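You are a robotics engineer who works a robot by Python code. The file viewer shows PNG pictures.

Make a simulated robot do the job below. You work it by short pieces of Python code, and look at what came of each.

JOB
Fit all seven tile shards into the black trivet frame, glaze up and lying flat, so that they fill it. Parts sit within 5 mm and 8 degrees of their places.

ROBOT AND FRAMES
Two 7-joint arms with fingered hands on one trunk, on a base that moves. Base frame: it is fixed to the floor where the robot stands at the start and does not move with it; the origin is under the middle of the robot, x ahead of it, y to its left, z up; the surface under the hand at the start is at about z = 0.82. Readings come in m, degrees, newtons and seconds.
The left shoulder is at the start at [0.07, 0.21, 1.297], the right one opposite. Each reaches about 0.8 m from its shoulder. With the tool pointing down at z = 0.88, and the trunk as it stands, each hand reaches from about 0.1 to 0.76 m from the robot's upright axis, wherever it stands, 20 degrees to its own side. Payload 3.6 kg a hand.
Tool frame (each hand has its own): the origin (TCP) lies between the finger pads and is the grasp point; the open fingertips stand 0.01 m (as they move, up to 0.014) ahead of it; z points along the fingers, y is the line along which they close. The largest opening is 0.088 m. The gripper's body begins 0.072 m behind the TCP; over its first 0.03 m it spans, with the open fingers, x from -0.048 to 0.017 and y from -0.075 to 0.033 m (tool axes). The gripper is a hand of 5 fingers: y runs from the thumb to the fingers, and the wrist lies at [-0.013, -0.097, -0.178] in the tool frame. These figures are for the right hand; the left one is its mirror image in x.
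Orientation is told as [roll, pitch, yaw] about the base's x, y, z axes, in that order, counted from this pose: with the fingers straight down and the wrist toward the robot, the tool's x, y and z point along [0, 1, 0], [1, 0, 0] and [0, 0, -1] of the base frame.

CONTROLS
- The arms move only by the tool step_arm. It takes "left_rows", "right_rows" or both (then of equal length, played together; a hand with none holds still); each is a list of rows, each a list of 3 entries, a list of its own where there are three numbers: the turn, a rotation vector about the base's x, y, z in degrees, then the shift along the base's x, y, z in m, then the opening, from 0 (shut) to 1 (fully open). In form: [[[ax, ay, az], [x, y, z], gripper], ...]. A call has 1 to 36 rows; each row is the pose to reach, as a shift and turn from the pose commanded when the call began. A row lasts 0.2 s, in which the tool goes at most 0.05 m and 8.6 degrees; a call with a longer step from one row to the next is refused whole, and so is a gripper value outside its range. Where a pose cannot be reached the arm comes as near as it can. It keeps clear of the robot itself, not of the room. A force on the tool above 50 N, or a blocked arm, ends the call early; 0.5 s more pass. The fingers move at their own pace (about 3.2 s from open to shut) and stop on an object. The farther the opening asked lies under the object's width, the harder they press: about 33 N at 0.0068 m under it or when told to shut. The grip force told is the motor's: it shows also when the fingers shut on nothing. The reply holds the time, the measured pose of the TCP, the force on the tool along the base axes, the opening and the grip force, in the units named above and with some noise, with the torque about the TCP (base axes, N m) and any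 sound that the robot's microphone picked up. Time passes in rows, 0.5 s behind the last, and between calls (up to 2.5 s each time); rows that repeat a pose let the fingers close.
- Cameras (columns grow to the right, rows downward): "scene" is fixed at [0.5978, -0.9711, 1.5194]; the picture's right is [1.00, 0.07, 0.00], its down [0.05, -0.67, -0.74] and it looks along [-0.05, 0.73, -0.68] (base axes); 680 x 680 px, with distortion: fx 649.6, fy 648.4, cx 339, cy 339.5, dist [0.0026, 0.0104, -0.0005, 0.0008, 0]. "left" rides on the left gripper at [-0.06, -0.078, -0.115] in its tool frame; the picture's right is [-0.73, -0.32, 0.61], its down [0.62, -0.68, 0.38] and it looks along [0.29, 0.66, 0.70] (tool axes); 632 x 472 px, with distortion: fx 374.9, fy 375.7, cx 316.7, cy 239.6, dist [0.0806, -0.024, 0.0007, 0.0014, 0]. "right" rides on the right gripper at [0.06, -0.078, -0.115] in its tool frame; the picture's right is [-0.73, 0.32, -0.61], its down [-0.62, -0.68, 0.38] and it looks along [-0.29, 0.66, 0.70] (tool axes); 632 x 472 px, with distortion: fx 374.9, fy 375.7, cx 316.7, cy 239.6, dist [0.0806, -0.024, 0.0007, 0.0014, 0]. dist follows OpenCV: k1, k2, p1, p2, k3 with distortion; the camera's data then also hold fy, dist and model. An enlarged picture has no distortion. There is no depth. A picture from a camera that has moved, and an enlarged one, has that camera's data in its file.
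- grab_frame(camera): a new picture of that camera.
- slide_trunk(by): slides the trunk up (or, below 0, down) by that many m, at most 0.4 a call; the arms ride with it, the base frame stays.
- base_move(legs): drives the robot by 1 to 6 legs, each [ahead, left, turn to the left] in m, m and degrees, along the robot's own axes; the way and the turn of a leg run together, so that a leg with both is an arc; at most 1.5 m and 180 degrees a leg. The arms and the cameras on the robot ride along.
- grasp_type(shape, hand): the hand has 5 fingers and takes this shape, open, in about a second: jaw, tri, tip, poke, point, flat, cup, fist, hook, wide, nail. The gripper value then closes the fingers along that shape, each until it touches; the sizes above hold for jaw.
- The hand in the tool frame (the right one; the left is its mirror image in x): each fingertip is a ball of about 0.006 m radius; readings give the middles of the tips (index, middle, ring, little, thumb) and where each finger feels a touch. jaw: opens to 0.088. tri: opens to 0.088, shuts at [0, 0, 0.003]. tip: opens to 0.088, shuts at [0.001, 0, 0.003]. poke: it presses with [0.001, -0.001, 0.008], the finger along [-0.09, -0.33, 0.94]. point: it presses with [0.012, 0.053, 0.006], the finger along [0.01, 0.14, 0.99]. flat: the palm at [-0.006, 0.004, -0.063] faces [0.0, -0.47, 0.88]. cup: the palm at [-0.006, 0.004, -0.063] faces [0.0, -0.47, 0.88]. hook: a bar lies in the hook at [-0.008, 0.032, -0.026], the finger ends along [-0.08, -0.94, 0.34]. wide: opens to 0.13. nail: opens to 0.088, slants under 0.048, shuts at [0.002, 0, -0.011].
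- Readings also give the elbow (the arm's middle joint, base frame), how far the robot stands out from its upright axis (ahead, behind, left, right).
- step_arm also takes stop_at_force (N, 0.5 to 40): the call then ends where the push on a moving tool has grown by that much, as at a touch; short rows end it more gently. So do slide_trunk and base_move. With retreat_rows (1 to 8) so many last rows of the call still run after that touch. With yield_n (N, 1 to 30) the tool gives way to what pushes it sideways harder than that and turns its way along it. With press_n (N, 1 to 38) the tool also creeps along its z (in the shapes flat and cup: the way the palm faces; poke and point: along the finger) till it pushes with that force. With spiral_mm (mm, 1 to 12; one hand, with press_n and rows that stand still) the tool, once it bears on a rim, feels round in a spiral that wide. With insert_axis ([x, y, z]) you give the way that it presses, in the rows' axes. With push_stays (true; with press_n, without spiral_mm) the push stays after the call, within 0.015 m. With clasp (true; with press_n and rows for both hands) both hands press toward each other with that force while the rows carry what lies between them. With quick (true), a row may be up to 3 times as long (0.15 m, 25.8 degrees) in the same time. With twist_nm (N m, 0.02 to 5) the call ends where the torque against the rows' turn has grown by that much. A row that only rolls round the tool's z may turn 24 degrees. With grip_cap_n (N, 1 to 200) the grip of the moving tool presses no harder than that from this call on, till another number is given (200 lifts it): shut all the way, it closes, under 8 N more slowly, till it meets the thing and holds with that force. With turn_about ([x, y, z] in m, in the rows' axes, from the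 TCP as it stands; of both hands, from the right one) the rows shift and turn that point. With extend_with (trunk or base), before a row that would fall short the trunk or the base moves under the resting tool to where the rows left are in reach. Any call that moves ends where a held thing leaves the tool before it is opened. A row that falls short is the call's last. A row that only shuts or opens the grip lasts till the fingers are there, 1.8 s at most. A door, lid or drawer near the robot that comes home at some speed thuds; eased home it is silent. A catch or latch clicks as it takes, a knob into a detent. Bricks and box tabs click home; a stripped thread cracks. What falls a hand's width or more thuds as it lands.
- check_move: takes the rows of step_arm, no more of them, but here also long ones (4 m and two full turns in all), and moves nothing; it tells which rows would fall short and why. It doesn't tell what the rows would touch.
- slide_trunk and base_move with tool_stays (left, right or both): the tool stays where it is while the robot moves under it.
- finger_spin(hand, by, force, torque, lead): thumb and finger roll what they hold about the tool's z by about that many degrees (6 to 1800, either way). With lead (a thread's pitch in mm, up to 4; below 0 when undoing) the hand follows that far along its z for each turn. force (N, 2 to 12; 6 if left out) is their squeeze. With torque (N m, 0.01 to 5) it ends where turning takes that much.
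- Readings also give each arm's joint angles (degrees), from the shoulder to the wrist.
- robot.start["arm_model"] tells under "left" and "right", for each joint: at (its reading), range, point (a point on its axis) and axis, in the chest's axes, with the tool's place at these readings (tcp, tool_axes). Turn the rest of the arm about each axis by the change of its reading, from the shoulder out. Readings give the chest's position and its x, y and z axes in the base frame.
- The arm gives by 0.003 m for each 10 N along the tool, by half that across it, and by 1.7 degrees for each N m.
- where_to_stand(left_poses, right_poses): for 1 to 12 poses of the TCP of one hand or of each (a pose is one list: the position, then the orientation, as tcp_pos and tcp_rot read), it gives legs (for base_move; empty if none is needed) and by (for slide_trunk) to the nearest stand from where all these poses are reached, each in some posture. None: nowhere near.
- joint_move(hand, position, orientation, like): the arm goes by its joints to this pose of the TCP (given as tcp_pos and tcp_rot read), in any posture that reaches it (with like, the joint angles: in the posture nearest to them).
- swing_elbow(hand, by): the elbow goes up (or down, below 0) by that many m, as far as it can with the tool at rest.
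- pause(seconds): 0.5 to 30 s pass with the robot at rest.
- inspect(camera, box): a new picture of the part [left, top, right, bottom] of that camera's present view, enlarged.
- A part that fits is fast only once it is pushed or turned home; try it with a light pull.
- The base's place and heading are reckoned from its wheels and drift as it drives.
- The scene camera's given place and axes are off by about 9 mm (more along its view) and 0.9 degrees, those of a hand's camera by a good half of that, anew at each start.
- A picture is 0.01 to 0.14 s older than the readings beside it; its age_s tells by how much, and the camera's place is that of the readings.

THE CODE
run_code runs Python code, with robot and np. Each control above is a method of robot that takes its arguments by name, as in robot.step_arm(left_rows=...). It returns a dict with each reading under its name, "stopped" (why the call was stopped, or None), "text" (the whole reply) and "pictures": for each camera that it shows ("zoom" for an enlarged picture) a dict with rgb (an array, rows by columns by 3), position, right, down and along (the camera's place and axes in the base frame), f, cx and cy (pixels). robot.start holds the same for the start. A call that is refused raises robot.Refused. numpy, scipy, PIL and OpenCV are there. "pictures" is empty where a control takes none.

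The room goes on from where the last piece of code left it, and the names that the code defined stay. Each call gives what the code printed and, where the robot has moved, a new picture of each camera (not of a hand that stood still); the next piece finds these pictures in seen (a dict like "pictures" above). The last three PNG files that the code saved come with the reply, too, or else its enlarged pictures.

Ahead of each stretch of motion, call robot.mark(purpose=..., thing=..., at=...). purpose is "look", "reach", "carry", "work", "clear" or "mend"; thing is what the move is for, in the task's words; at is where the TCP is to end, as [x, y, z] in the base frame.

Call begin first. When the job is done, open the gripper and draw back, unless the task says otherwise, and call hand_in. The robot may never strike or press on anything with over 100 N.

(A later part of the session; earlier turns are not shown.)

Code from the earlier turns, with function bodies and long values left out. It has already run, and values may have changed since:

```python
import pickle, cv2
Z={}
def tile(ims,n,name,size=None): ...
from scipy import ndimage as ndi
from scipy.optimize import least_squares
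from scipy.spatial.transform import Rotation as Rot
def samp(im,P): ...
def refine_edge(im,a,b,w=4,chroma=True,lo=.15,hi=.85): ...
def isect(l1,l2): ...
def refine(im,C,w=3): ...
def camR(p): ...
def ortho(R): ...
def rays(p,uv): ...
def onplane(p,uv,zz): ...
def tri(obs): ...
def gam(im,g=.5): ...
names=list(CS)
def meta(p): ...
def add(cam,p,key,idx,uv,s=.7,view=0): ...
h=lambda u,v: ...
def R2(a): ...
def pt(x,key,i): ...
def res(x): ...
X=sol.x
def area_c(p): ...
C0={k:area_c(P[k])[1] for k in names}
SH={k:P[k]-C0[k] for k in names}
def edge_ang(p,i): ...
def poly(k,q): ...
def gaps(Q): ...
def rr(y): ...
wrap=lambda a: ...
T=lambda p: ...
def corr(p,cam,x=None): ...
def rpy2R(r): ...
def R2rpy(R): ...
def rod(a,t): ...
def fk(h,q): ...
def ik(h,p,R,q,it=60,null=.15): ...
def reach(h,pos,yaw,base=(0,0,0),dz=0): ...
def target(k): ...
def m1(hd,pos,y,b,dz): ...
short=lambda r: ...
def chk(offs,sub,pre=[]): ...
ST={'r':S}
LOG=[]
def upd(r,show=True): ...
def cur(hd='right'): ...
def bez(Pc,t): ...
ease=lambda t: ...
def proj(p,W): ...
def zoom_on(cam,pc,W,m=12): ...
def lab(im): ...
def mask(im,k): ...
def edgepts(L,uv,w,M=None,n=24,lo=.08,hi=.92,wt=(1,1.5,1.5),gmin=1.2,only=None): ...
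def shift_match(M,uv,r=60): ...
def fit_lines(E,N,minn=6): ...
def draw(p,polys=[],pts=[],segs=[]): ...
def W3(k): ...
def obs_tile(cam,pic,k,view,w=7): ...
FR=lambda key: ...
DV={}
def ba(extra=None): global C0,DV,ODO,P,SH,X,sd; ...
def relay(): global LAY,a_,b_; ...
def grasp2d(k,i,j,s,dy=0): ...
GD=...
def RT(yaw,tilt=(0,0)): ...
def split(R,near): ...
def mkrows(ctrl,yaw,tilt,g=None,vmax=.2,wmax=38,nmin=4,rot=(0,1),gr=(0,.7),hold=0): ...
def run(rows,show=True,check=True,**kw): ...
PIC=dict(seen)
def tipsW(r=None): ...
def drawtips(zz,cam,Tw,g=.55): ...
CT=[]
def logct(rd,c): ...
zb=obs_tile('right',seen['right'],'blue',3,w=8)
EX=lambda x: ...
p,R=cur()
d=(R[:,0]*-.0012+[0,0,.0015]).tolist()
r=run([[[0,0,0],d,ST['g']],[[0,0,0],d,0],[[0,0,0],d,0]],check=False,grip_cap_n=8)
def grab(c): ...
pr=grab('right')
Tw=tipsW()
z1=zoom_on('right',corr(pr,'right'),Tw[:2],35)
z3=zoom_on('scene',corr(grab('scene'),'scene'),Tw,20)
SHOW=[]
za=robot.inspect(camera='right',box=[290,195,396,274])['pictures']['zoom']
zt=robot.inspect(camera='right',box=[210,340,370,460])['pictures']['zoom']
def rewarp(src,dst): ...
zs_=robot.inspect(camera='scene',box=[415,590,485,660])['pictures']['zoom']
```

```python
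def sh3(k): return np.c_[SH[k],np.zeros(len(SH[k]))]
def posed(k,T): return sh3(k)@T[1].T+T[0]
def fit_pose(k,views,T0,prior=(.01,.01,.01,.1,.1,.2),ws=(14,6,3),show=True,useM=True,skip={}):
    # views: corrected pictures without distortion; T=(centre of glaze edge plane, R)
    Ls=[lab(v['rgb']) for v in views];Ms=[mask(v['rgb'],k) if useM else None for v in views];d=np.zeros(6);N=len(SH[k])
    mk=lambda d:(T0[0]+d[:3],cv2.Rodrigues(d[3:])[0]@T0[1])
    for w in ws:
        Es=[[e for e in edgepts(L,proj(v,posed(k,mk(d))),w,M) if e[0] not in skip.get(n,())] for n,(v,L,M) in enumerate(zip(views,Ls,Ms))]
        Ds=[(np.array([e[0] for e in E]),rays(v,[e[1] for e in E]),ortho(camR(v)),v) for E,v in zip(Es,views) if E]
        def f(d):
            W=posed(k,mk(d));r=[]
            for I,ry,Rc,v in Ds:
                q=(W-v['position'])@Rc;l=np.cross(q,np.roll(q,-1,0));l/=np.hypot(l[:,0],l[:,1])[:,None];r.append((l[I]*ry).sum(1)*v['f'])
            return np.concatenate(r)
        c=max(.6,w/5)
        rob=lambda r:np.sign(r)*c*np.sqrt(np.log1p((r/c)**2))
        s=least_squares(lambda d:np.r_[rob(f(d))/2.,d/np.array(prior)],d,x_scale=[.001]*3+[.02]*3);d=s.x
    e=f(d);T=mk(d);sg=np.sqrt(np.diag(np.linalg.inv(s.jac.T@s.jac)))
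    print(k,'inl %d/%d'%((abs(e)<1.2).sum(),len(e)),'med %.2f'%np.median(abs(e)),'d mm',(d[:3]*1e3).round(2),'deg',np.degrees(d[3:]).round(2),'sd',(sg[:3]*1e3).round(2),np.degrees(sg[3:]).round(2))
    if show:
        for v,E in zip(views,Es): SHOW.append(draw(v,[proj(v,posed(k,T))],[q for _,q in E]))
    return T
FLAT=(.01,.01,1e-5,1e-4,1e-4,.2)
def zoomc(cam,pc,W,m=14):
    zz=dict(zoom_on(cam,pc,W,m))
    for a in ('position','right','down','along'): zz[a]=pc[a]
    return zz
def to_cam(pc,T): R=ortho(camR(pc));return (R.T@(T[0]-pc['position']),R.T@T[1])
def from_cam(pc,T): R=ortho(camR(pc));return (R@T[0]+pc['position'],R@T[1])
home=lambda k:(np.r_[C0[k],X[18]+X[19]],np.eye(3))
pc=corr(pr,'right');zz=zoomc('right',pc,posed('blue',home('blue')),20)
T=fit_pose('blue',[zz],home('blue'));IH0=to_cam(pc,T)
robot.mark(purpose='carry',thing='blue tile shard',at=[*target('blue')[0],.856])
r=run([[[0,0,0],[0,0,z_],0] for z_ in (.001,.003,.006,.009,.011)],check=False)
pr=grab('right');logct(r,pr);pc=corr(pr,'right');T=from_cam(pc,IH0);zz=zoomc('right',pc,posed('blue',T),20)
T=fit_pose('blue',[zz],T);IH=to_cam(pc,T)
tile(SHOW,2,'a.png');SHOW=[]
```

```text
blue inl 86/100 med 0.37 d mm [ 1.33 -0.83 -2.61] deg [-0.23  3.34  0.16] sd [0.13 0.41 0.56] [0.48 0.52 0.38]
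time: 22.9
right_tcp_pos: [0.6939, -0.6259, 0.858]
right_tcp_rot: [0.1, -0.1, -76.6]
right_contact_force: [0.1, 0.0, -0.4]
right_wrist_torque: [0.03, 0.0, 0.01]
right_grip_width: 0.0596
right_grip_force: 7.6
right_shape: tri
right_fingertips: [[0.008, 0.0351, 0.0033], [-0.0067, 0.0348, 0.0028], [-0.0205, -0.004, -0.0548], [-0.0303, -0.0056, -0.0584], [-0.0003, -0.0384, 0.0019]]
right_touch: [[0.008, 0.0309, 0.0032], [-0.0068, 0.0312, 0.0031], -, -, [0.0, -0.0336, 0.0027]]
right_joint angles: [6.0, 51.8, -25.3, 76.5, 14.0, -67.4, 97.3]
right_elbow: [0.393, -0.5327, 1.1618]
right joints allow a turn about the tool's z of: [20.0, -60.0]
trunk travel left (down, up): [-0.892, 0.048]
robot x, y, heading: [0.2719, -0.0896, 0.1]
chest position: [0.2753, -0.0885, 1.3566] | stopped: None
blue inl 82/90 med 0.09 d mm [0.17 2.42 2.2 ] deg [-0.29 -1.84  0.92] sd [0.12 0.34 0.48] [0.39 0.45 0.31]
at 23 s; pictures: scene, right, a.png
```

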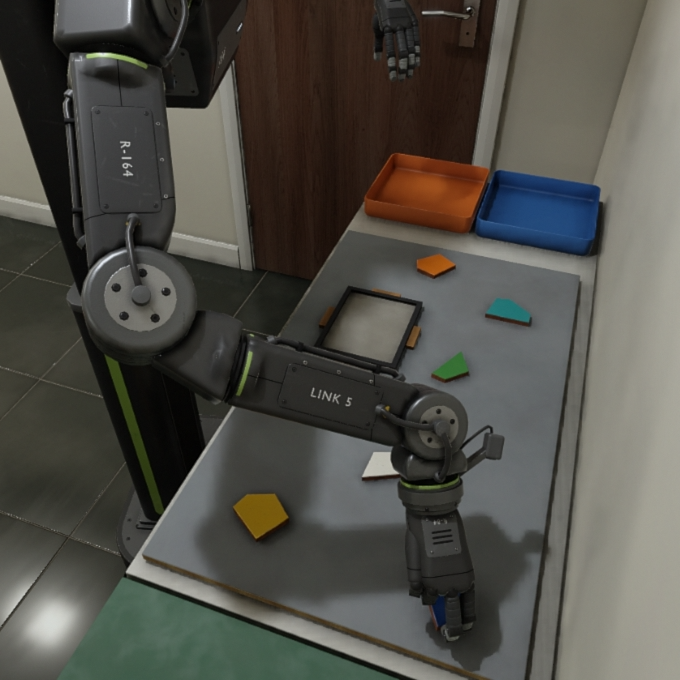

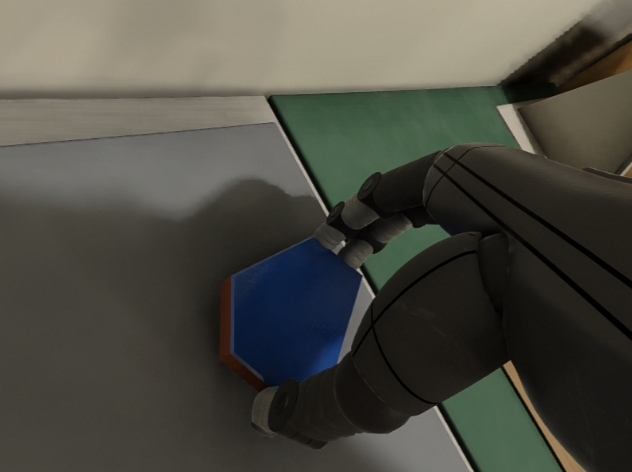

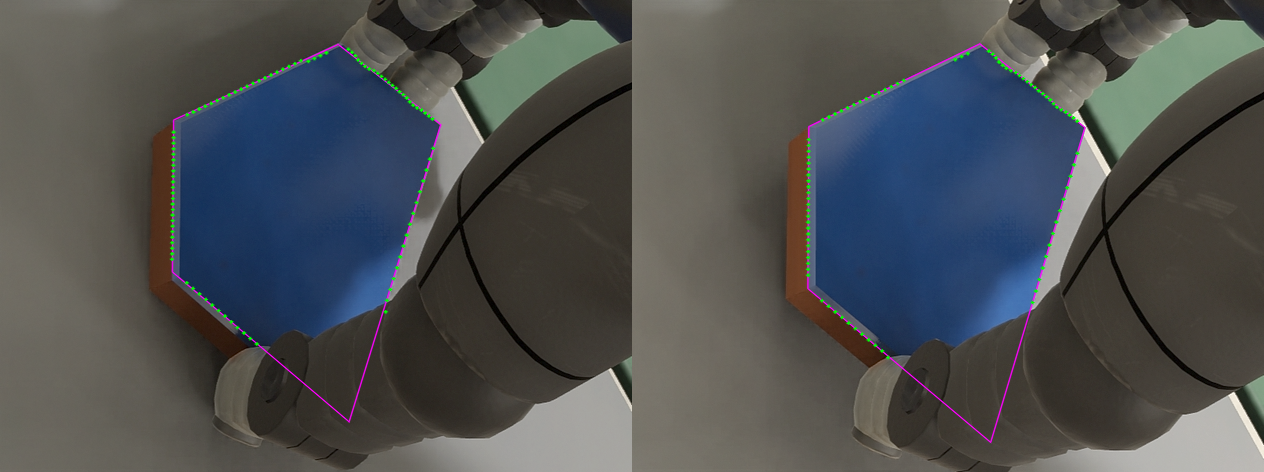

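```python
BEV=[.001,.0006,.0084]
def inset(p,b):
    N=len(p);Ls=[]
    for i in range(N):
        a=edge_ang(p,i);n=np.array([-np.sin(a),np.cos(a)]);Ls.append((p[i]+n*b,p[(i+1)%N]+n*b))
    return np.array([isect(Ls[i-1],Ls[i]) for i in range(N)])
def rings(k,bev=None):
    b=BEV if bev is None else bev;p=SH[k];o=np.ones((len(p),1))
    return np.array([np.c_[p,0*o],np.c_[inset(p,b[0]),b[1]*o],np.c_[p,-b[2]*o]])
def peaks(L,B,d,nn,w,gmin=1.0):
    ss=np.arange(-w-2,w+2.01,.25);Pp=B[:,None]+ss[None,:,None]*nn
    V=sum(samp(L,Pp+d*t) for t in (-2,-1,0,1,2))/5
    G=np.linalg.norm(ndi.gaussian_filter1d(V,2.5,axis=1,order=1),axis=-1)*4;out=[]
    for g in G:
        m=np.where((g[1:-1]>g[:-2])&(g[1:-1]>=g[2:])&(g[1:-1]>max(gmin,.25*g.max())))[0]+1;m=m[(m>=8)&(m<len(ss)-8)]
        if len(m)==0: out.append(None);continue
        m=m[abs(ss[m]).argmin()];out.append(ss[m]+.25*.5*(g[m-1]-g[m+1])/(g[m-1]-2*g[m]+g[m+1]))
    return out
def tile_edges(k,v,L,M,T,w,bottom=True,n=20):
    Rg=rings(k)@T[1].T+T[0];N=Rg.shape[1];H,Wd=M.shape;E=[];ts=np.linspace(.08,.92,n)[:,None]
    cu=proj(v,T[0])[0]
    for i in range(N):
        j=(i+1)%N;Bs=[proj(v,Rg[r,i]*(1-ts)+Rg[r,j]*ts) for r in range(3)]
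        d=Bs[0][-1]-Bs[0][0];d/=np.linalg.norm(d);nn=np.array([d[1],-d[0]])
        if nn@(Bs[0][n//2]-cu)<0: nn=-nn
        q=np.int32(np.round(Bs[1]-nn*(w+3)));ok=(q[:,0]>8)&(q[:,0]<Wd-9)&(q[:,1]>8)&(q[:,1]<H-9);ok[ok]&=M[q[ok,1],q[ok,0]]
        sep=((Bs[0]-Bs[1])@nn).mean();sb=((Bs[2]-Bs[0])@nn).mean()
        use=[0,1] if sep>3.2 else ([0] if sep>0 else [1])
        if bottom and sb>6: use.append(2)
        for r in use:
            for t,s in enumerate(peaks(L,Bs[r],d,nn,w)):
                if s is not None and ok[t]: E.append((r,i,Bs[r][t]+s*nn,.5 if (r==2 or 1<sep<=3.2) else 1.))
    return E
def fit2(k,views,T0,prior=(.01,.01,.01,.1,.1,.2),ws=(6,4,2.5),show=True,bottom=True,freebev=False,start=None,quiet=False):
    Ls=[lab(v['rgb']) for v in views];Ms=[mask(v['rgb'],k) for v in views];d=np.zeros(9)
    if start is not None: d[:3]=start[0]-T0[0];d[3:6]=cv2.Rodrigues(start[1]@T0[1].T)[0].ravel()
    mk=lambda d:(T0[0]+d[:3],cv2.Rodrigues(d[3:6])[0]@T0[1]);pri=np.r_[prior,[1e-3 if freebev else 1e-6]*3];RG=rings(k)
    for w in ws:
        Es=[tile_edges(k,v,L,M,mk(d),w,bottom) for v,L,M in zip(views,Ls,Ms)]
        Ds=[(np.array([e[0] for e in E]),np.array([e[1] for e in E]),rays(v,[e[2] for e in E]),ortho(camR(v)),v) for E,v in zip(Es,views) if E];wt=np.array([e[3] for E in Es for e in E])
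        def f(d):
            T=mk(d);W=(rings(k,np.array(BEV)+d[6:]) if freebev else RG)@T[1].T+T[0];r=[]
            for Rr,I,ry,Rc,v in Ds:
                q=(W-v['position'])@Rc;l=np.cross(q,np.roll(q,-1,1));l/=np.hypot(l[...,0],l[...,1])[...,None];r.append((l[Rr,I]*ry).sum(1)*v['f'])
            return np.concatenate(r)
        c=max(.6,w/4);rob=lambda r:np.sign(r)*c*np.sqrt(np.log1p((r/c)**2))
        s=least_squares(lambda d:np.r_[rob(f(d))*wt/1.5,d/pri],d,x_scale=[.001]*3+[.02]*3+[.001]*3);d=s.x
    e=f(d);T=mk(d);sg=np.sqrt(np.diag(np.linalg.inv(s.jac.T@s.jac)))
    if not quiet: print(k,'inl %d/%d'%((abs(e)<1.2).sum(),len(e)),'med %.2f'%np.median(abs(e)),'d mm',(d[:3]*1e3).round(2),'deg',np.degrees(d[3:6]).round(2),'sd',(sg[:3]*1e3).round(2),np.degrees(sg[3:6]).round(2),(np.array(BEV)+d[6:])*1e3 if freebev else '')
    if show:
        for v,E in zip(views,Es): SHOW.append(draw(v,[proj(v,posed(k,T))],[e[2] for e in E]))
    return T
def corrv(p,cam,view):
    q=corr(p,cam);d=DV[cam,view];q['position']=q['position']+d[:3];R=cv2.Rodrigues(d[3:])[0]@ortho(camR(q));q['right'],q['down'],q['along']=R.T;return q
v3=corrv(zb,'right',3)
fit2('blue',[v3],home('blue'),FLAT,freebev=True)
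fit2('blue',[v3],home('blue'),show=False)
fit2('blue',[corr(Z['blue'],'scene')],home('blue'),FLAT,freebev=True)
Tl=(home('blue')[0]+[0,0,.011],np.eye(3))
T1=fit_pose('blue',[zz],Tl,FLAT,show=False)
T=fit2('blue',[zz],Tl,start=T1)
tile(SHOW,2,'a.png');SHOW=[]
print(np.mean([c[0] for c in CT],0),np.std([c[0] for c in CT],0))
print(zb['position'],za['position'],pr['position'])
```

```text
blue inl 158/158 med 0.12 d mm [-0.01  0.07  0.  ] deg [-0.   -0.    0.26] sd [0.05 0.06 0.01] [0.01 0.01 0.17] [0.8366 0.8844 8.4519]
blue inl 158/158 med 0.17 d mm [0.09 0.27 0.34] deg [-0.02 -0.26  0.29] sd [0.08 0.31 0.46] [0.37 0.37 0.2 ] 
blue inl 200/200 med 0.10 d mm [-0.03 -0.05  0.  ] deg [-0.   -0.   -0.01] sd [0.03 0.04 0.01] [0.01 0.01 0.1 ] [0.8143 0.9827 8.2577]
blue inl 69/93 med 0.72 d mm [1.53 1.85 0.  ] deg [-0.    0.    0.65] sd [0.08 0.11 0.01] [0.01 0.01 0.41]
blue inl 157/160 med 0.22 d mm [ 1.53  1.33 -0.53] deg [-0.49  1.24  1.07] sd [0.08 0.27 0.41] [0.39 0.36 0.21] 
[ 0.0601 -0.078  -0.1153] [0.0009 0.0007 0.0007]
[ 0.7342 -0.536   0.9598] [ 0.7342 -0.5365  0.9612] [ 0.7343 -0.537   0.972 ]
at 23 s; pictures: a.png
```

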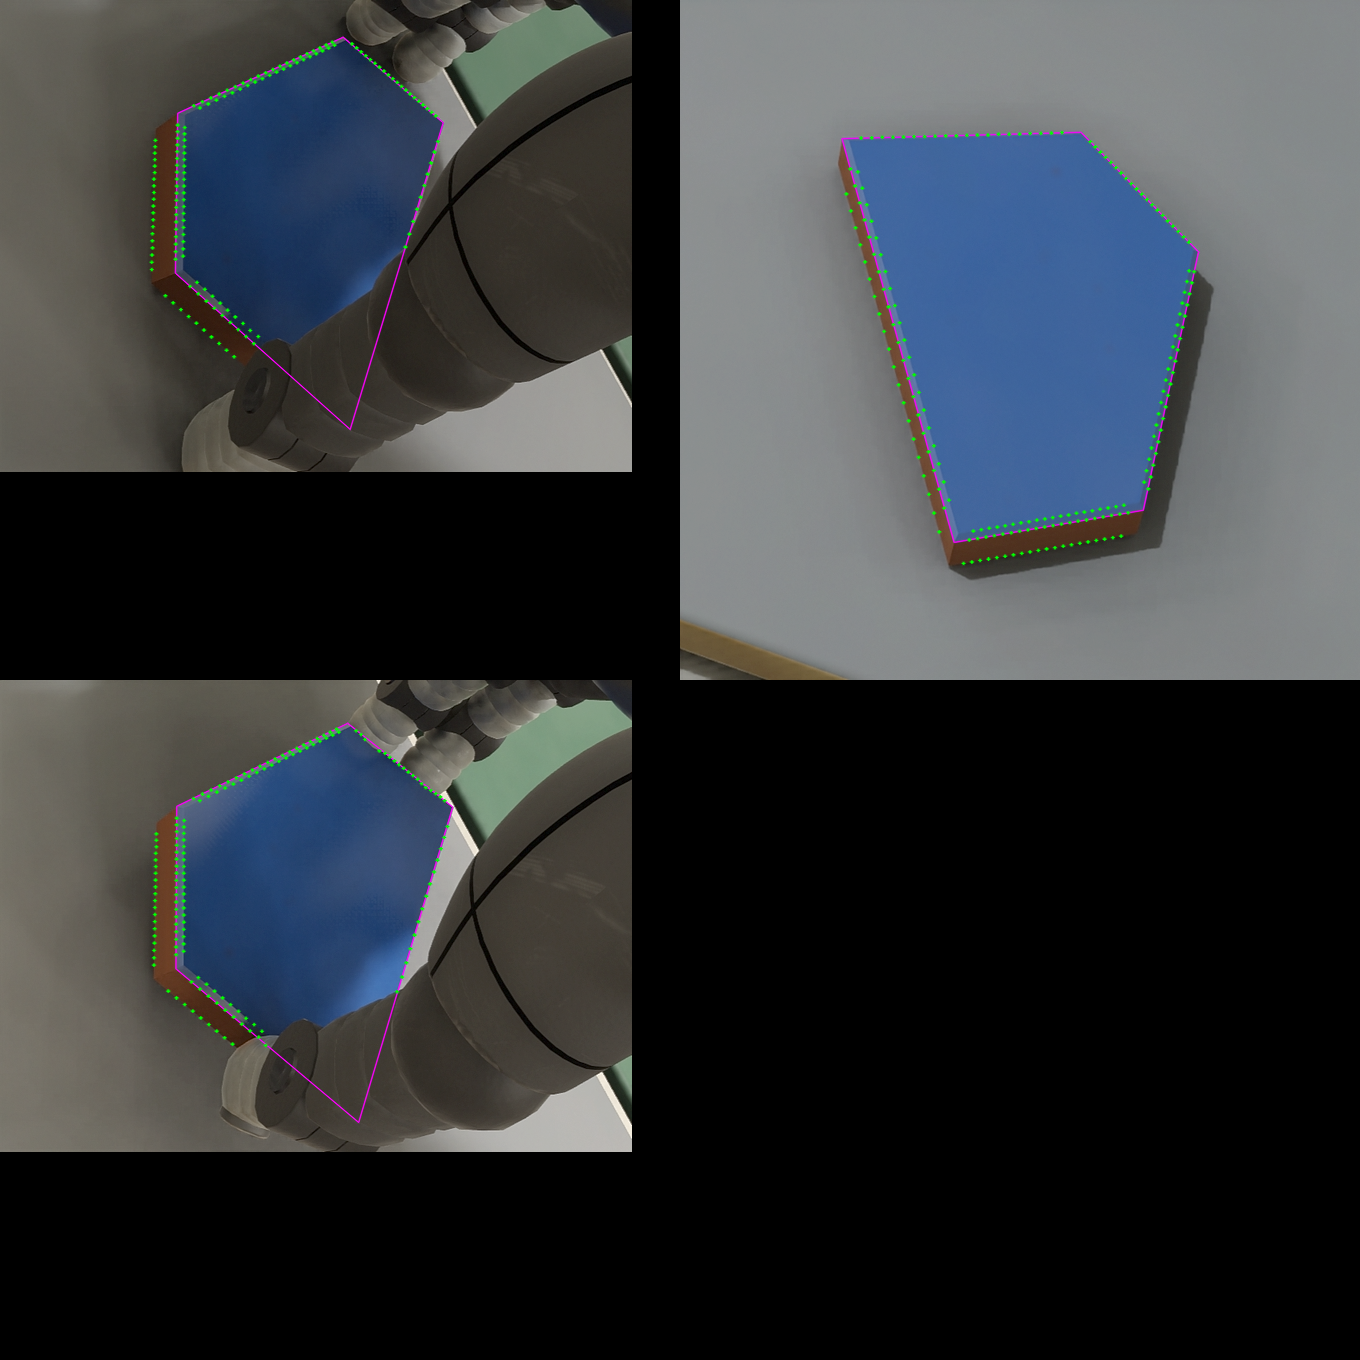

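```python
BEV=[.00083,.00087,.0084]
CAMT=np.array([.06,-.078,-.115]);CAMR=ortho(np.mean([c[1] for c in CT],0))
def tool_of(p): R=ortho(camR(p))@CAMR.T;return np.array(p['position'])-R@CAMT,R
def cur(hd='right'): return tool_of(grab('right'))
T=fit2('blue',[zz],Tl,start=T,show=False);IH=to_cam(pc,T)
def goal(k,dxy=(0,0),dz=0,dth=0):
    c,a=target(k);return (np.r_[c+R2(X[24])@np.array(dxy),X[18]+X[21]+X[19]+dz],rod([0,0,1],np.radians(a+dth)))
def tool_for(Tnow,Tg):
    p,R=cur();D=Tg[1]@Tnow[1].T;return Tg[0]+D@(p-Tnow[0]),D@R
pg,Rg=tool_for(T,goal('blue',(-.001,.001),.012));y,tl=split(Rg,-15);print(pg,y,tl)
p,R=cur()
rows=mkrows([p+[0,.02,.028],pg+[0,-.03,.022],pg],y,tl,vmax=.17,hold=1);print(len(rows))
r=run(rows)
```

```text
blue inl 157/162 med 0.10 d mm [ 1.45  1.24 -0.69] deg [-0.48  1.35  1.06] sd [0.06 0.25 0.39] [0.29 0.34 0.17] 
[ 0.6054 -0.2348  0.864 ] -16.987491072534027 [0.1426 1.4394]
25
time: 28.9
right_tcp_pos: [0.6047, -0.2346, 0.864]
right_tcp_rot: [1.6, -0.1, -16.7]
right_contact_force: [0.2, -0.2, -1.3]
right_wrist_torque: [0.01, -0.01, -0.01]
right_grip_width: 0.0592
right_grip_force: 8.3
right_shape: tri
right_fingertips: [[0.008, 0.0351, 0.0033], [-0.0073, 0.0343, 0.0037], [-0.0206, -0.0034, -0.0544], [-0.0303, -0.0056, -0.0584], [-0.0003, -0.0384, 0.0019]]
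right_touch: [[0.0083, 0.0317, 0.0027], [-0.0071, 0.0308, 0.0038], -, -, [-0.0012, -0.034, 0.0022]]
right_joint angles: [-13.6, 28.7, -40.3, 117.3, -22.2, -71.4, 70.5]
right_elbow: [0.3027, -0.4288, 1.0814]
right joints allow a turn about the tool's z of: [40.0, -90.0]
trunk travel left (down, up): [-0.892, 0.048]
robot x, y, heading: [0.2719, -0.0896, 0.1]
chest position: [0.2764, -0.0886, 1.3562] | stopped: None
at 29 s; pictures: scene, right
```

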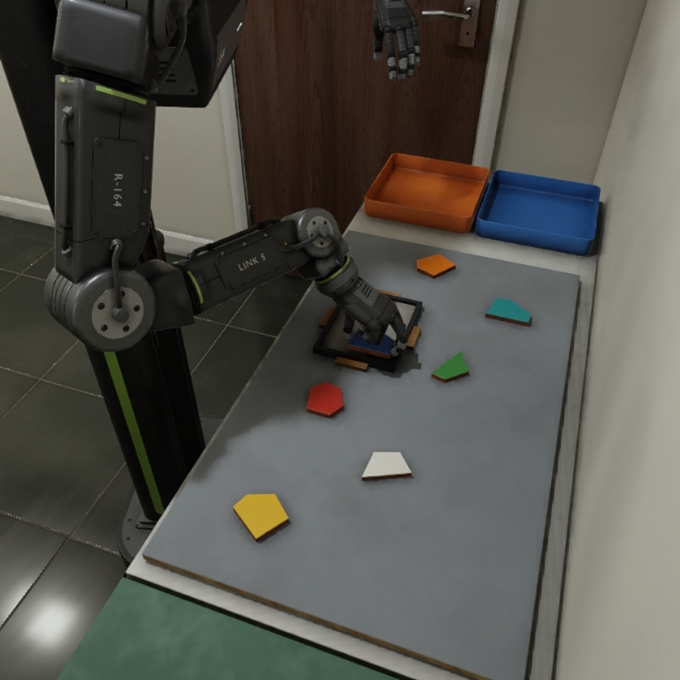

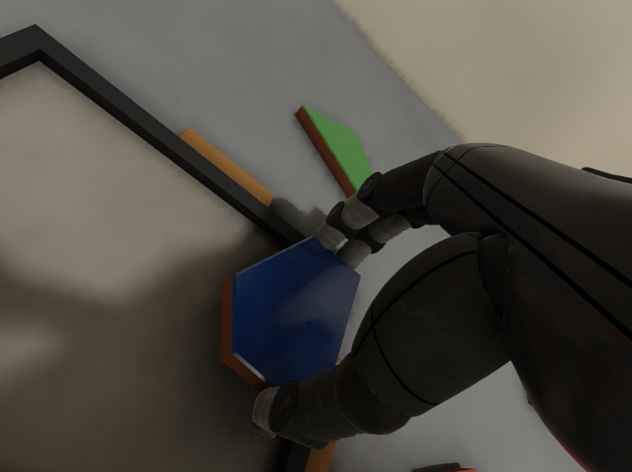

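```python
POSE={k:home(k) for k in names}
def frame_edges(v,L,w,n=50):
    E=[];H,Wd=L.shape[:2];ts=np.linspace(.03,.97,n)[:,None];c=np.array(v['position'])
    for i in range(4):
        j=(i+1)%4;o,it=FR('ot'),FR('it');a=edge_ang(o[:,:2],i);nw=np.array([np.sin(a),-np.cos(a),0])
        for key,sg in (('ob' if (c-o[i])@nw>0 else 'ot',1),('if' if (c-it[i])@nw<0 else 'it',-1)):
            A,Bq=FR(key)[i],FR(key)[j];Wp=A*(1-ts)+Bq*ts;fr=((Wp-c)@v['along'])>.03
            if fr.sum()<3: continue
            Wp=Wp[fr];B=proj(v,Wp);d=B[-1]-B[0];d/=np.linalg.norm(d);nn=np.array([d[1],-d[0]])
            if nn@(proj(v,Wp[len(Wp)//2]+sg*nw*.001)[0]-B[len(Wp)//2])<0: nn=-nn
            ok=(B[:,0]>8)&(B[:,0]<Wd-9)&(B[:,1]>8)&(B[:,1]<H-9)
            if not ok.any(): continue
            B=B[ok];ss=np.arange(-w-3,w+3.01,.25);V=sum(samp(L,B[:,None]+ss[None,:,None]*nn+d*t) for t in (-2,0,2))/3
            G=ndi.gaussian_filter1d(V[...,0],2.5,axis=1,order=1)*4
            for b,g,vv in zip(B,G,V):
                m=g[12:-12].argmax()+12
                if g[m]<2 or m in (12,len(ss)-13) or vv[m-10,0]>24 or np.hypot(*vv[m-10,1:])>7: continue
                if key in('ob','if') and np.hypot(*vv[m+10,1:])>14: continue
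                E.append((A,Bq,b+nn*(ss[m]+.125*(g[m-1]-g[m+1])/(g[m-1]-2*g[m]+g[m+1])),.5 if key in('ob','if') else 1.))
    return E
def setcam(v,o,R): q=dict(v);q['position']=o;q['right'],q['down'],q['along']=R.T;return q
def fit_cam(pc,views,tiles=(),sp=.0012,sr=.2,ws=(10,4,2.5),show=False,tag=''):
    o0=np.array(pc['position']);Rc0=ortho(camR(pc));d=np.zeros(6);Ls=[lab(v['rgb']) for v in views];Ms=[{k:mask(v['rgb'],k) for k in tiles} for v in views]
    mk=lambda d:(o0+d[:3],cv2.Rodrigues(d[3:])[0]@Rc0)
    for w in ws:
        Es=[]
        for v,L,M in zip(views,Ls,Ms):
            v=setcam(v,*mk(d));E=frame_edges(v,L,w)
            for k in tiles:
                if M[k].sum()<200 or w>6 or ((posed(k,POSE[k])-v['position'])@v['along']).min()<.03: continue
                Rg=rings(k)@POSE[k][1].T+POSE[k][0]
                E+=[(Rg[r_,i],Rg[r_,(i+1)%Rg.shape[1]],q,wt*.7) for r_,i,q,wt in tile_edges(k,v,L,M[k],POSE[k],w,False,10)]
            Es.append(E)
        A=np.array([e[0] for E in Es for e in E]);B=np.array([e[1] for E in Es for e in E]);wt=np.array([e[3] for E in Es for e in E])
        if len(A)<5: print(tag,'no edges');return pc
        ry=np.concatenate([rays(v,[e[2] for e in E]) for v,E in zip(views,Es) if E]);ff=np.array([v['f'] for v,E in zip(views,Es) for e in E])
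        def f(d):
            o,R=mk(d);l=np.cross((A-o)@R,(B-o)@R);return (l*ry).sum(1)/np.hypot(l[:,0],l[:,1])*ff
        c=max(.6,w/4);rob=lambda r:np.sign(r)*c*np.sqrt(np.log1p((r/c)**2))
        d=least_squares(lambda d:np.r_[rob(f(d))*wt/1.5,d[:3]/sp,d[3:]/np.radians(sr)],d,x_scale=[.001]*3+[.003]*3).x
    e=f(d);print(tag,'cam inl %d/%d'%((abs(e)<1.2).sum(),len(e)),'med %.2f'%np.median(abs(e)),(d[:3]*1e3).round(2),np.degrees(d[3:]).round(2))
    if show:
        for v,E in zip(views,Es): v=setcam(v,*mk(d));SHOW.append(draw(v,[],[e[2] for e in E]))
    return setcam(pc,*mk(d))
def cams(tiles,show=False,which=('scene','left','right')):
    out={}
    for cam in which:
        p=grab(cam);pc=corrv(p,cam,1) if cam=='left' else corr(p,cam)
        if cam=='right':
            vs=[setcam(robot.inspect(camera=cam,box=b)['pictures']['zoom'],pc['position'],ortho(camR(pc))) for b in ([0,0,400,299],[0,173,400,472])]
        else: vs=[zoomc(cam,pc,FR('ot'),8)]
        out[cam]=fit_cam(pc,vs,tiles,show=show,tag=cam,**({'sp':.0005,'sr':.05,'ws':(4,2.5)} if cam=='scene' else {}))
    return out
def err(k,T):
    g=goal(k);d=T[0]-g[0];rv=np.degrees(cv2.Rodrigues(T[1]@g[1].T)[0].ravel())
    print(k,'off (frame axes) mm',(R2(-X[24])@d[:2]*1e3).round(2),'dz %.2f'%(d[2]*1e3),'tilt',(R2(-X[24])@rv[:2]).round(2),'turn %.2f'%rv[2])
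k='blue';others=[m for m in names if m!=k]
PC=cams(others,True);tile(SHOW,2,'a.png');SHOW=[]
T=from_cam(PC['right'],IH);V={c:zoomc(c,PC[c],posed(k,T),18) for c in PC}
Th=fit2(k,[V['right']],T,(.002,.002,.002,.05,.05,.05));err(k,Th)
Ts=fit2(k,[V['scene'],V['left']],Th,(.002,.002,.002,.03,.03,.03));err(k,Ts)
tile(SHOW,2,'b.png');SHOW=[]
```

```text
scene cam inl 221/223 med 0.19 [ 0.07  0.38 -0.22] [-0.01 -0.01  0.01]
left cam inl 245/258 med 0.13 [ 0.24 -0.76 -0.5 ] [-0.03  0.03 -0.02]
right cam inl 158/158 med 0.12 [-1.15 -0.58  0.3 ] [-0.08 -0.09 -0.14]
blue inl 102/102 med 0.09 d mm [ 0.03 -0.09  0.01] deg [ 2.23 -0.15  0.51] sd [0.29 0.22 0.44] [0.45 0.39 0.2 ] 
blue off (frame axes) mm [-2.62  0.49] dz 13.01 tilt [2.31 0.03] turn 0.58
blue inl 166/189 med 0.11 d mm [-0.05  0.1   0.39] deg [-0.28  0.27 -0.08] sd [0.11 0.22 0.09] [0.44 0.29 0.33] 
blue off (frame axes) mm [-2.7   0.57] dz 13.39 tilt [1.97 0.2 ] turn 0.49
at 29 s; pictures: a.png, b.png
```

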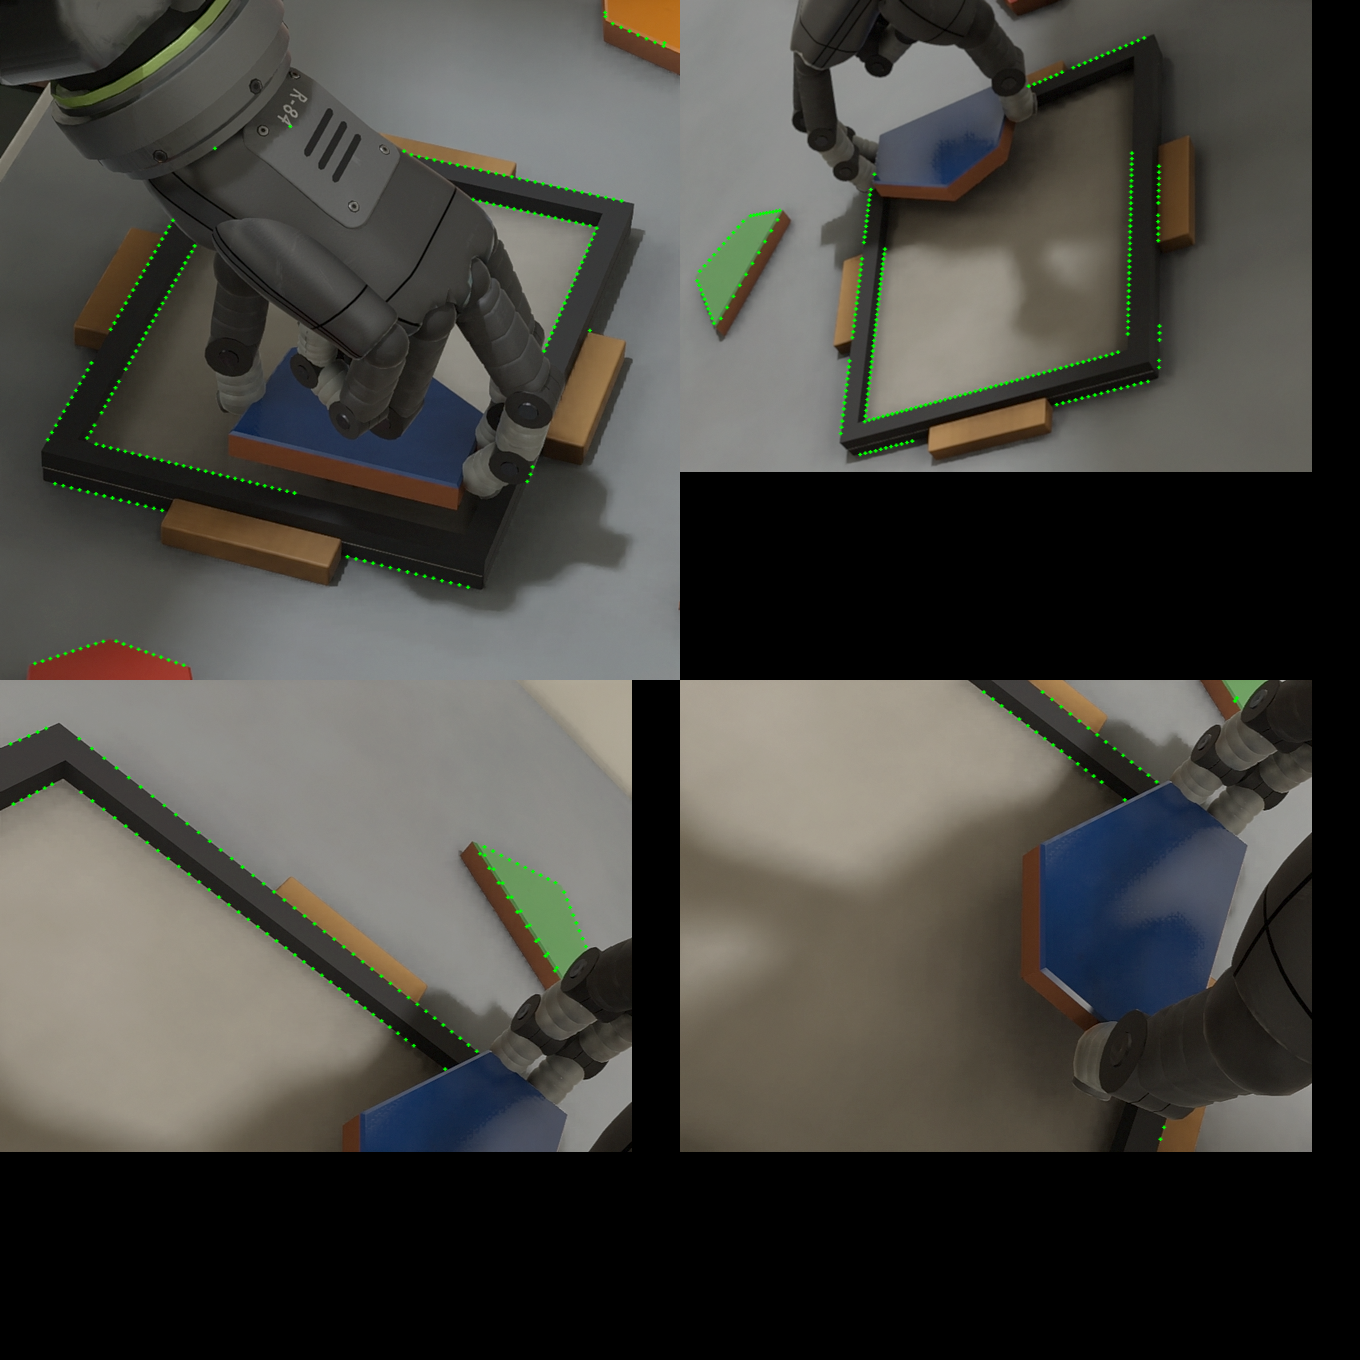

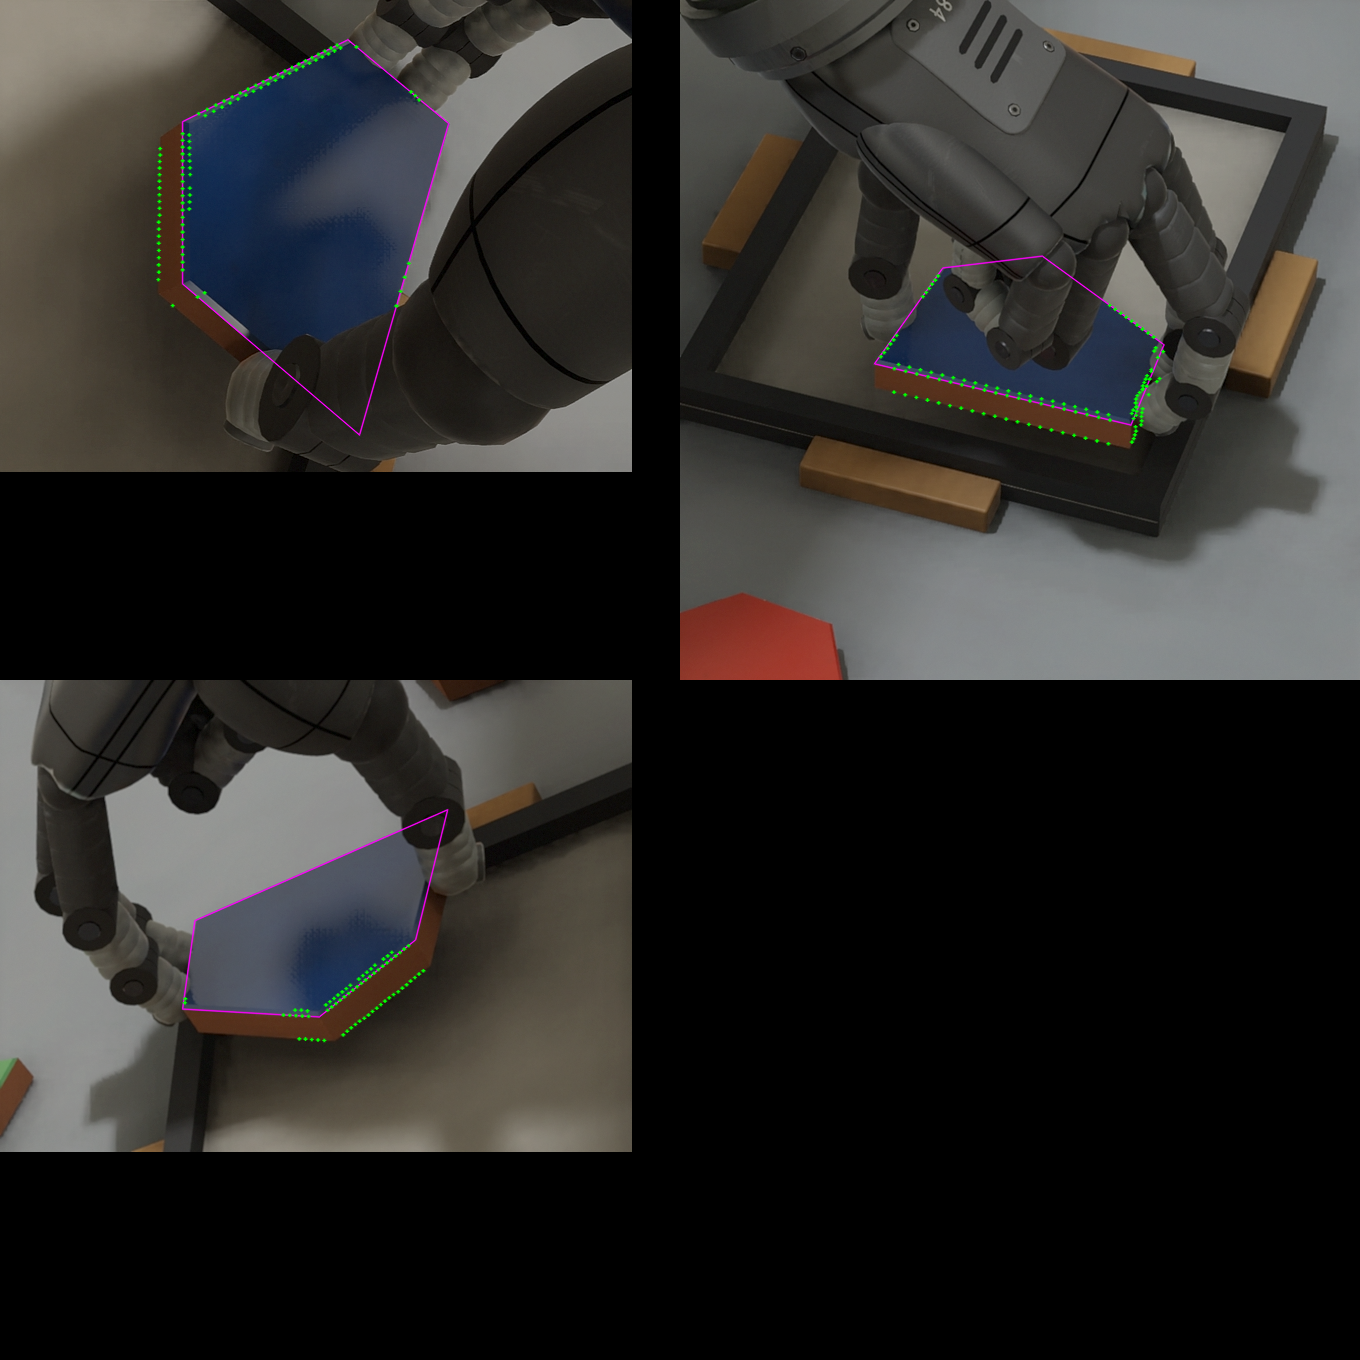

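```python
def mask(im,k):
    hsv=cv2.cvtColor(cv2.GaussianBlur(im,(0,0),1.).astype(np.float32)/255,cv2.COLOR_RGB2HSV);H,Sa,V=hsv[...,0],hsv[...,1],hsv[...,2]
    if k=='white': return (Sa<.4)&(V>.3)
    h0,dh,s0,v0={'orange':(27,8,.5,.25),'teal':(176,22,.2,.1),'green':(108,30,.2,.1),'red':(4,10,.35,.15),'yellow':(43,9,.45,.2),'blue':(222,20,.15,.1)}[k]
    return (abs(wrap(H-h0))<dh)&(Sa>s0)&(V>v0)
def measure(k,T0=None,show=True,prior=(.002,.002,.002,.05,.05,.05),which=('scene','left','right'),ws=(6,4,2.5)):
    global PC,IH,V
    PC=cams([m for m in names if m!=k],False,which)
    T=from_cam(PC['right'],IH) if T0 is None else T0
    V={c:zoomc(c,PC[c],posed(k,T),18) for c in PC}
    if 'right' in V:
        T1=fit2(k,[V['right']],T,prior,ws,show=False);err(k,T1)
    else: T1=T
    T2=fit2(k,list(V.values()),T,prior,ws,start=T1,show=show);err(k,T2)
    if T0 is None: IH=to_cam(PC['right'],T2)
    return T2
def flush(name='a.png'):
    global SHOW
    tile(SHOW,2,name);SHOW=[]
def lower_rows(T,Tg,dzs,nlat=3):
    p,R=cur();pg,Rg=tool_for(T,Tg);rv=Rot.from_matrix(Rg@R.T).as_rotvec(degrees=True);d=pg-p
    return [[(rv*min(1,(i+1)/nlat)).tolist(),[*(d[:2]*min(1,(i+1)/nlat)).tolist(),float(d[2]+z_)],ST['g']] for i,z_ in enumerate(dzs)]
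T=measure('blue',show=False)
rows=lower_rows(T,goal('blue'),np.array([12,10.5,9,8,7,6.2,5.4,4.7,4.1,3.6,3.6])*1e-3)
r=run(rows,stop_at_force=2.5)
T=measure('blue');flush()
```

```text
scene cam inl 219/221 med 0.20 [ 0.07  0.38 -0.22] [-0.01 -0.01  0.01]
left cam inl 244/257 med 0.12 [ 0.23 -0.76 -0.5 ] [-0.03  0.03 -0.02]
right cam inl 155/155 med 0.11 [-1.15 -0.58  0.29] [-0.08 -0.09 -0.14]
blue inl 147/151 med 0.10 d mm [-0.   -0.06  0.09] deg [ 2.23 -0.16  0.5 ] sd [0.15 0.14 0.28] [0.26 0.25 0.16] 
blue off (frame axes) mm [-2.66  0.51] dz 13.07 tilt [2.32 0.01] turn 0.57
blue inl 402/438 med 0.23 d mm [-0.11  0.07  0.35] deg [2.12 0.22 0.5 ] sd [0.04 0.04 0.04] [0.12 0.12 0.13] 
blue off (frame axes) mm [-2.8  0.6] dz 13.34 tilt [2.11 0.35] turn 0.57
time: 31.4
right_tcp_pos: [0.6058, -0.2363, 0.8574]
right_tcp_rot: [-0.3, -0.4, -17.3]
right_contact_force: [0.9, -0.1, 1.0]
right_wrist_torque: [-0.02, -0.05, 0.02]
right_grip_width: 0.059
right_grip_force: 7.9
right_shape: tri
right_fingertips: [[0.008, 0.0351, 0.0033], [-0.0079, 0.0351, 0.0031], [-0.0206, -0.0034, -0.0544], [-0.0303, -0.0056, -0.0584], [-0.0003, -0.0384, 0.0019]]
right_touch: [[0.0068, 0.0306, 0.0033], [-0.0079, 0.0327, 0.0061], -, -, [-0.0017, -0.0343, 0.0018]]
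right_joint angles: [-12.7, 27.4, -40.8, 115.0, -23.7, -72.2, 70.1]
right_elbow: [0.3043, -0.4261, 1.0802]
right joints allow a turn about the tool's z of: [40.0, -310.0]
trunk travel left (down, up): [-0.893, 0.047]
robot x, y, heading: [0.2719, -0.0896, 0.1]
chest position: [0.2764, -0.0883, 1.3562]
stopped in row 10 (right hand): the force on the tool changed by as much as was asked; the commanded pose now lies on the row's line, as far along as the tool got | stopped: stopped in row 10 (right hand): the force on the tool changed by as much as was asked; the commanded pose now lies on the row's line, as far along as the tool got
scene cam inl 239/252 med 0.22 [ 0.05  0.25 -0.22] [-0.   -0.01  0.  ]
left cam inl 246/262 med 0.14 [ 0.22 -0.72 -0.48] [-0.03  0.04 -0.02]
right cam inl 166/166 med 0.13 [-2.27  0.33 -0.73] [-0.07 -0.03 -0.06]
blue inl 156/163 med 0.09 d mm [ 0.01 -0.31 -0.42] deg [-0.56 -0.36 -0.22] sd [0.15 0.15 0.27] [0.25 0.26 0.16] 
blue off (frame axes) mm [ 0.2  -0.49] dz 4.89 tilt [-0.33 -0.31] turn -0.14
blue inl 420/455 med 0.21 d mm [-0.23 -0.08  0.07] deg [-0.51  0.11 -0.29] sd [0.04 0.04 0.04] [0.12 0.12 0.13] 
blue off (frame axes) mm [-0.09 -0.34] dz 5.39 tilt [-0.41  0.16] turn -0.21
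at 31 s; pictures: scene, right, a.png
```

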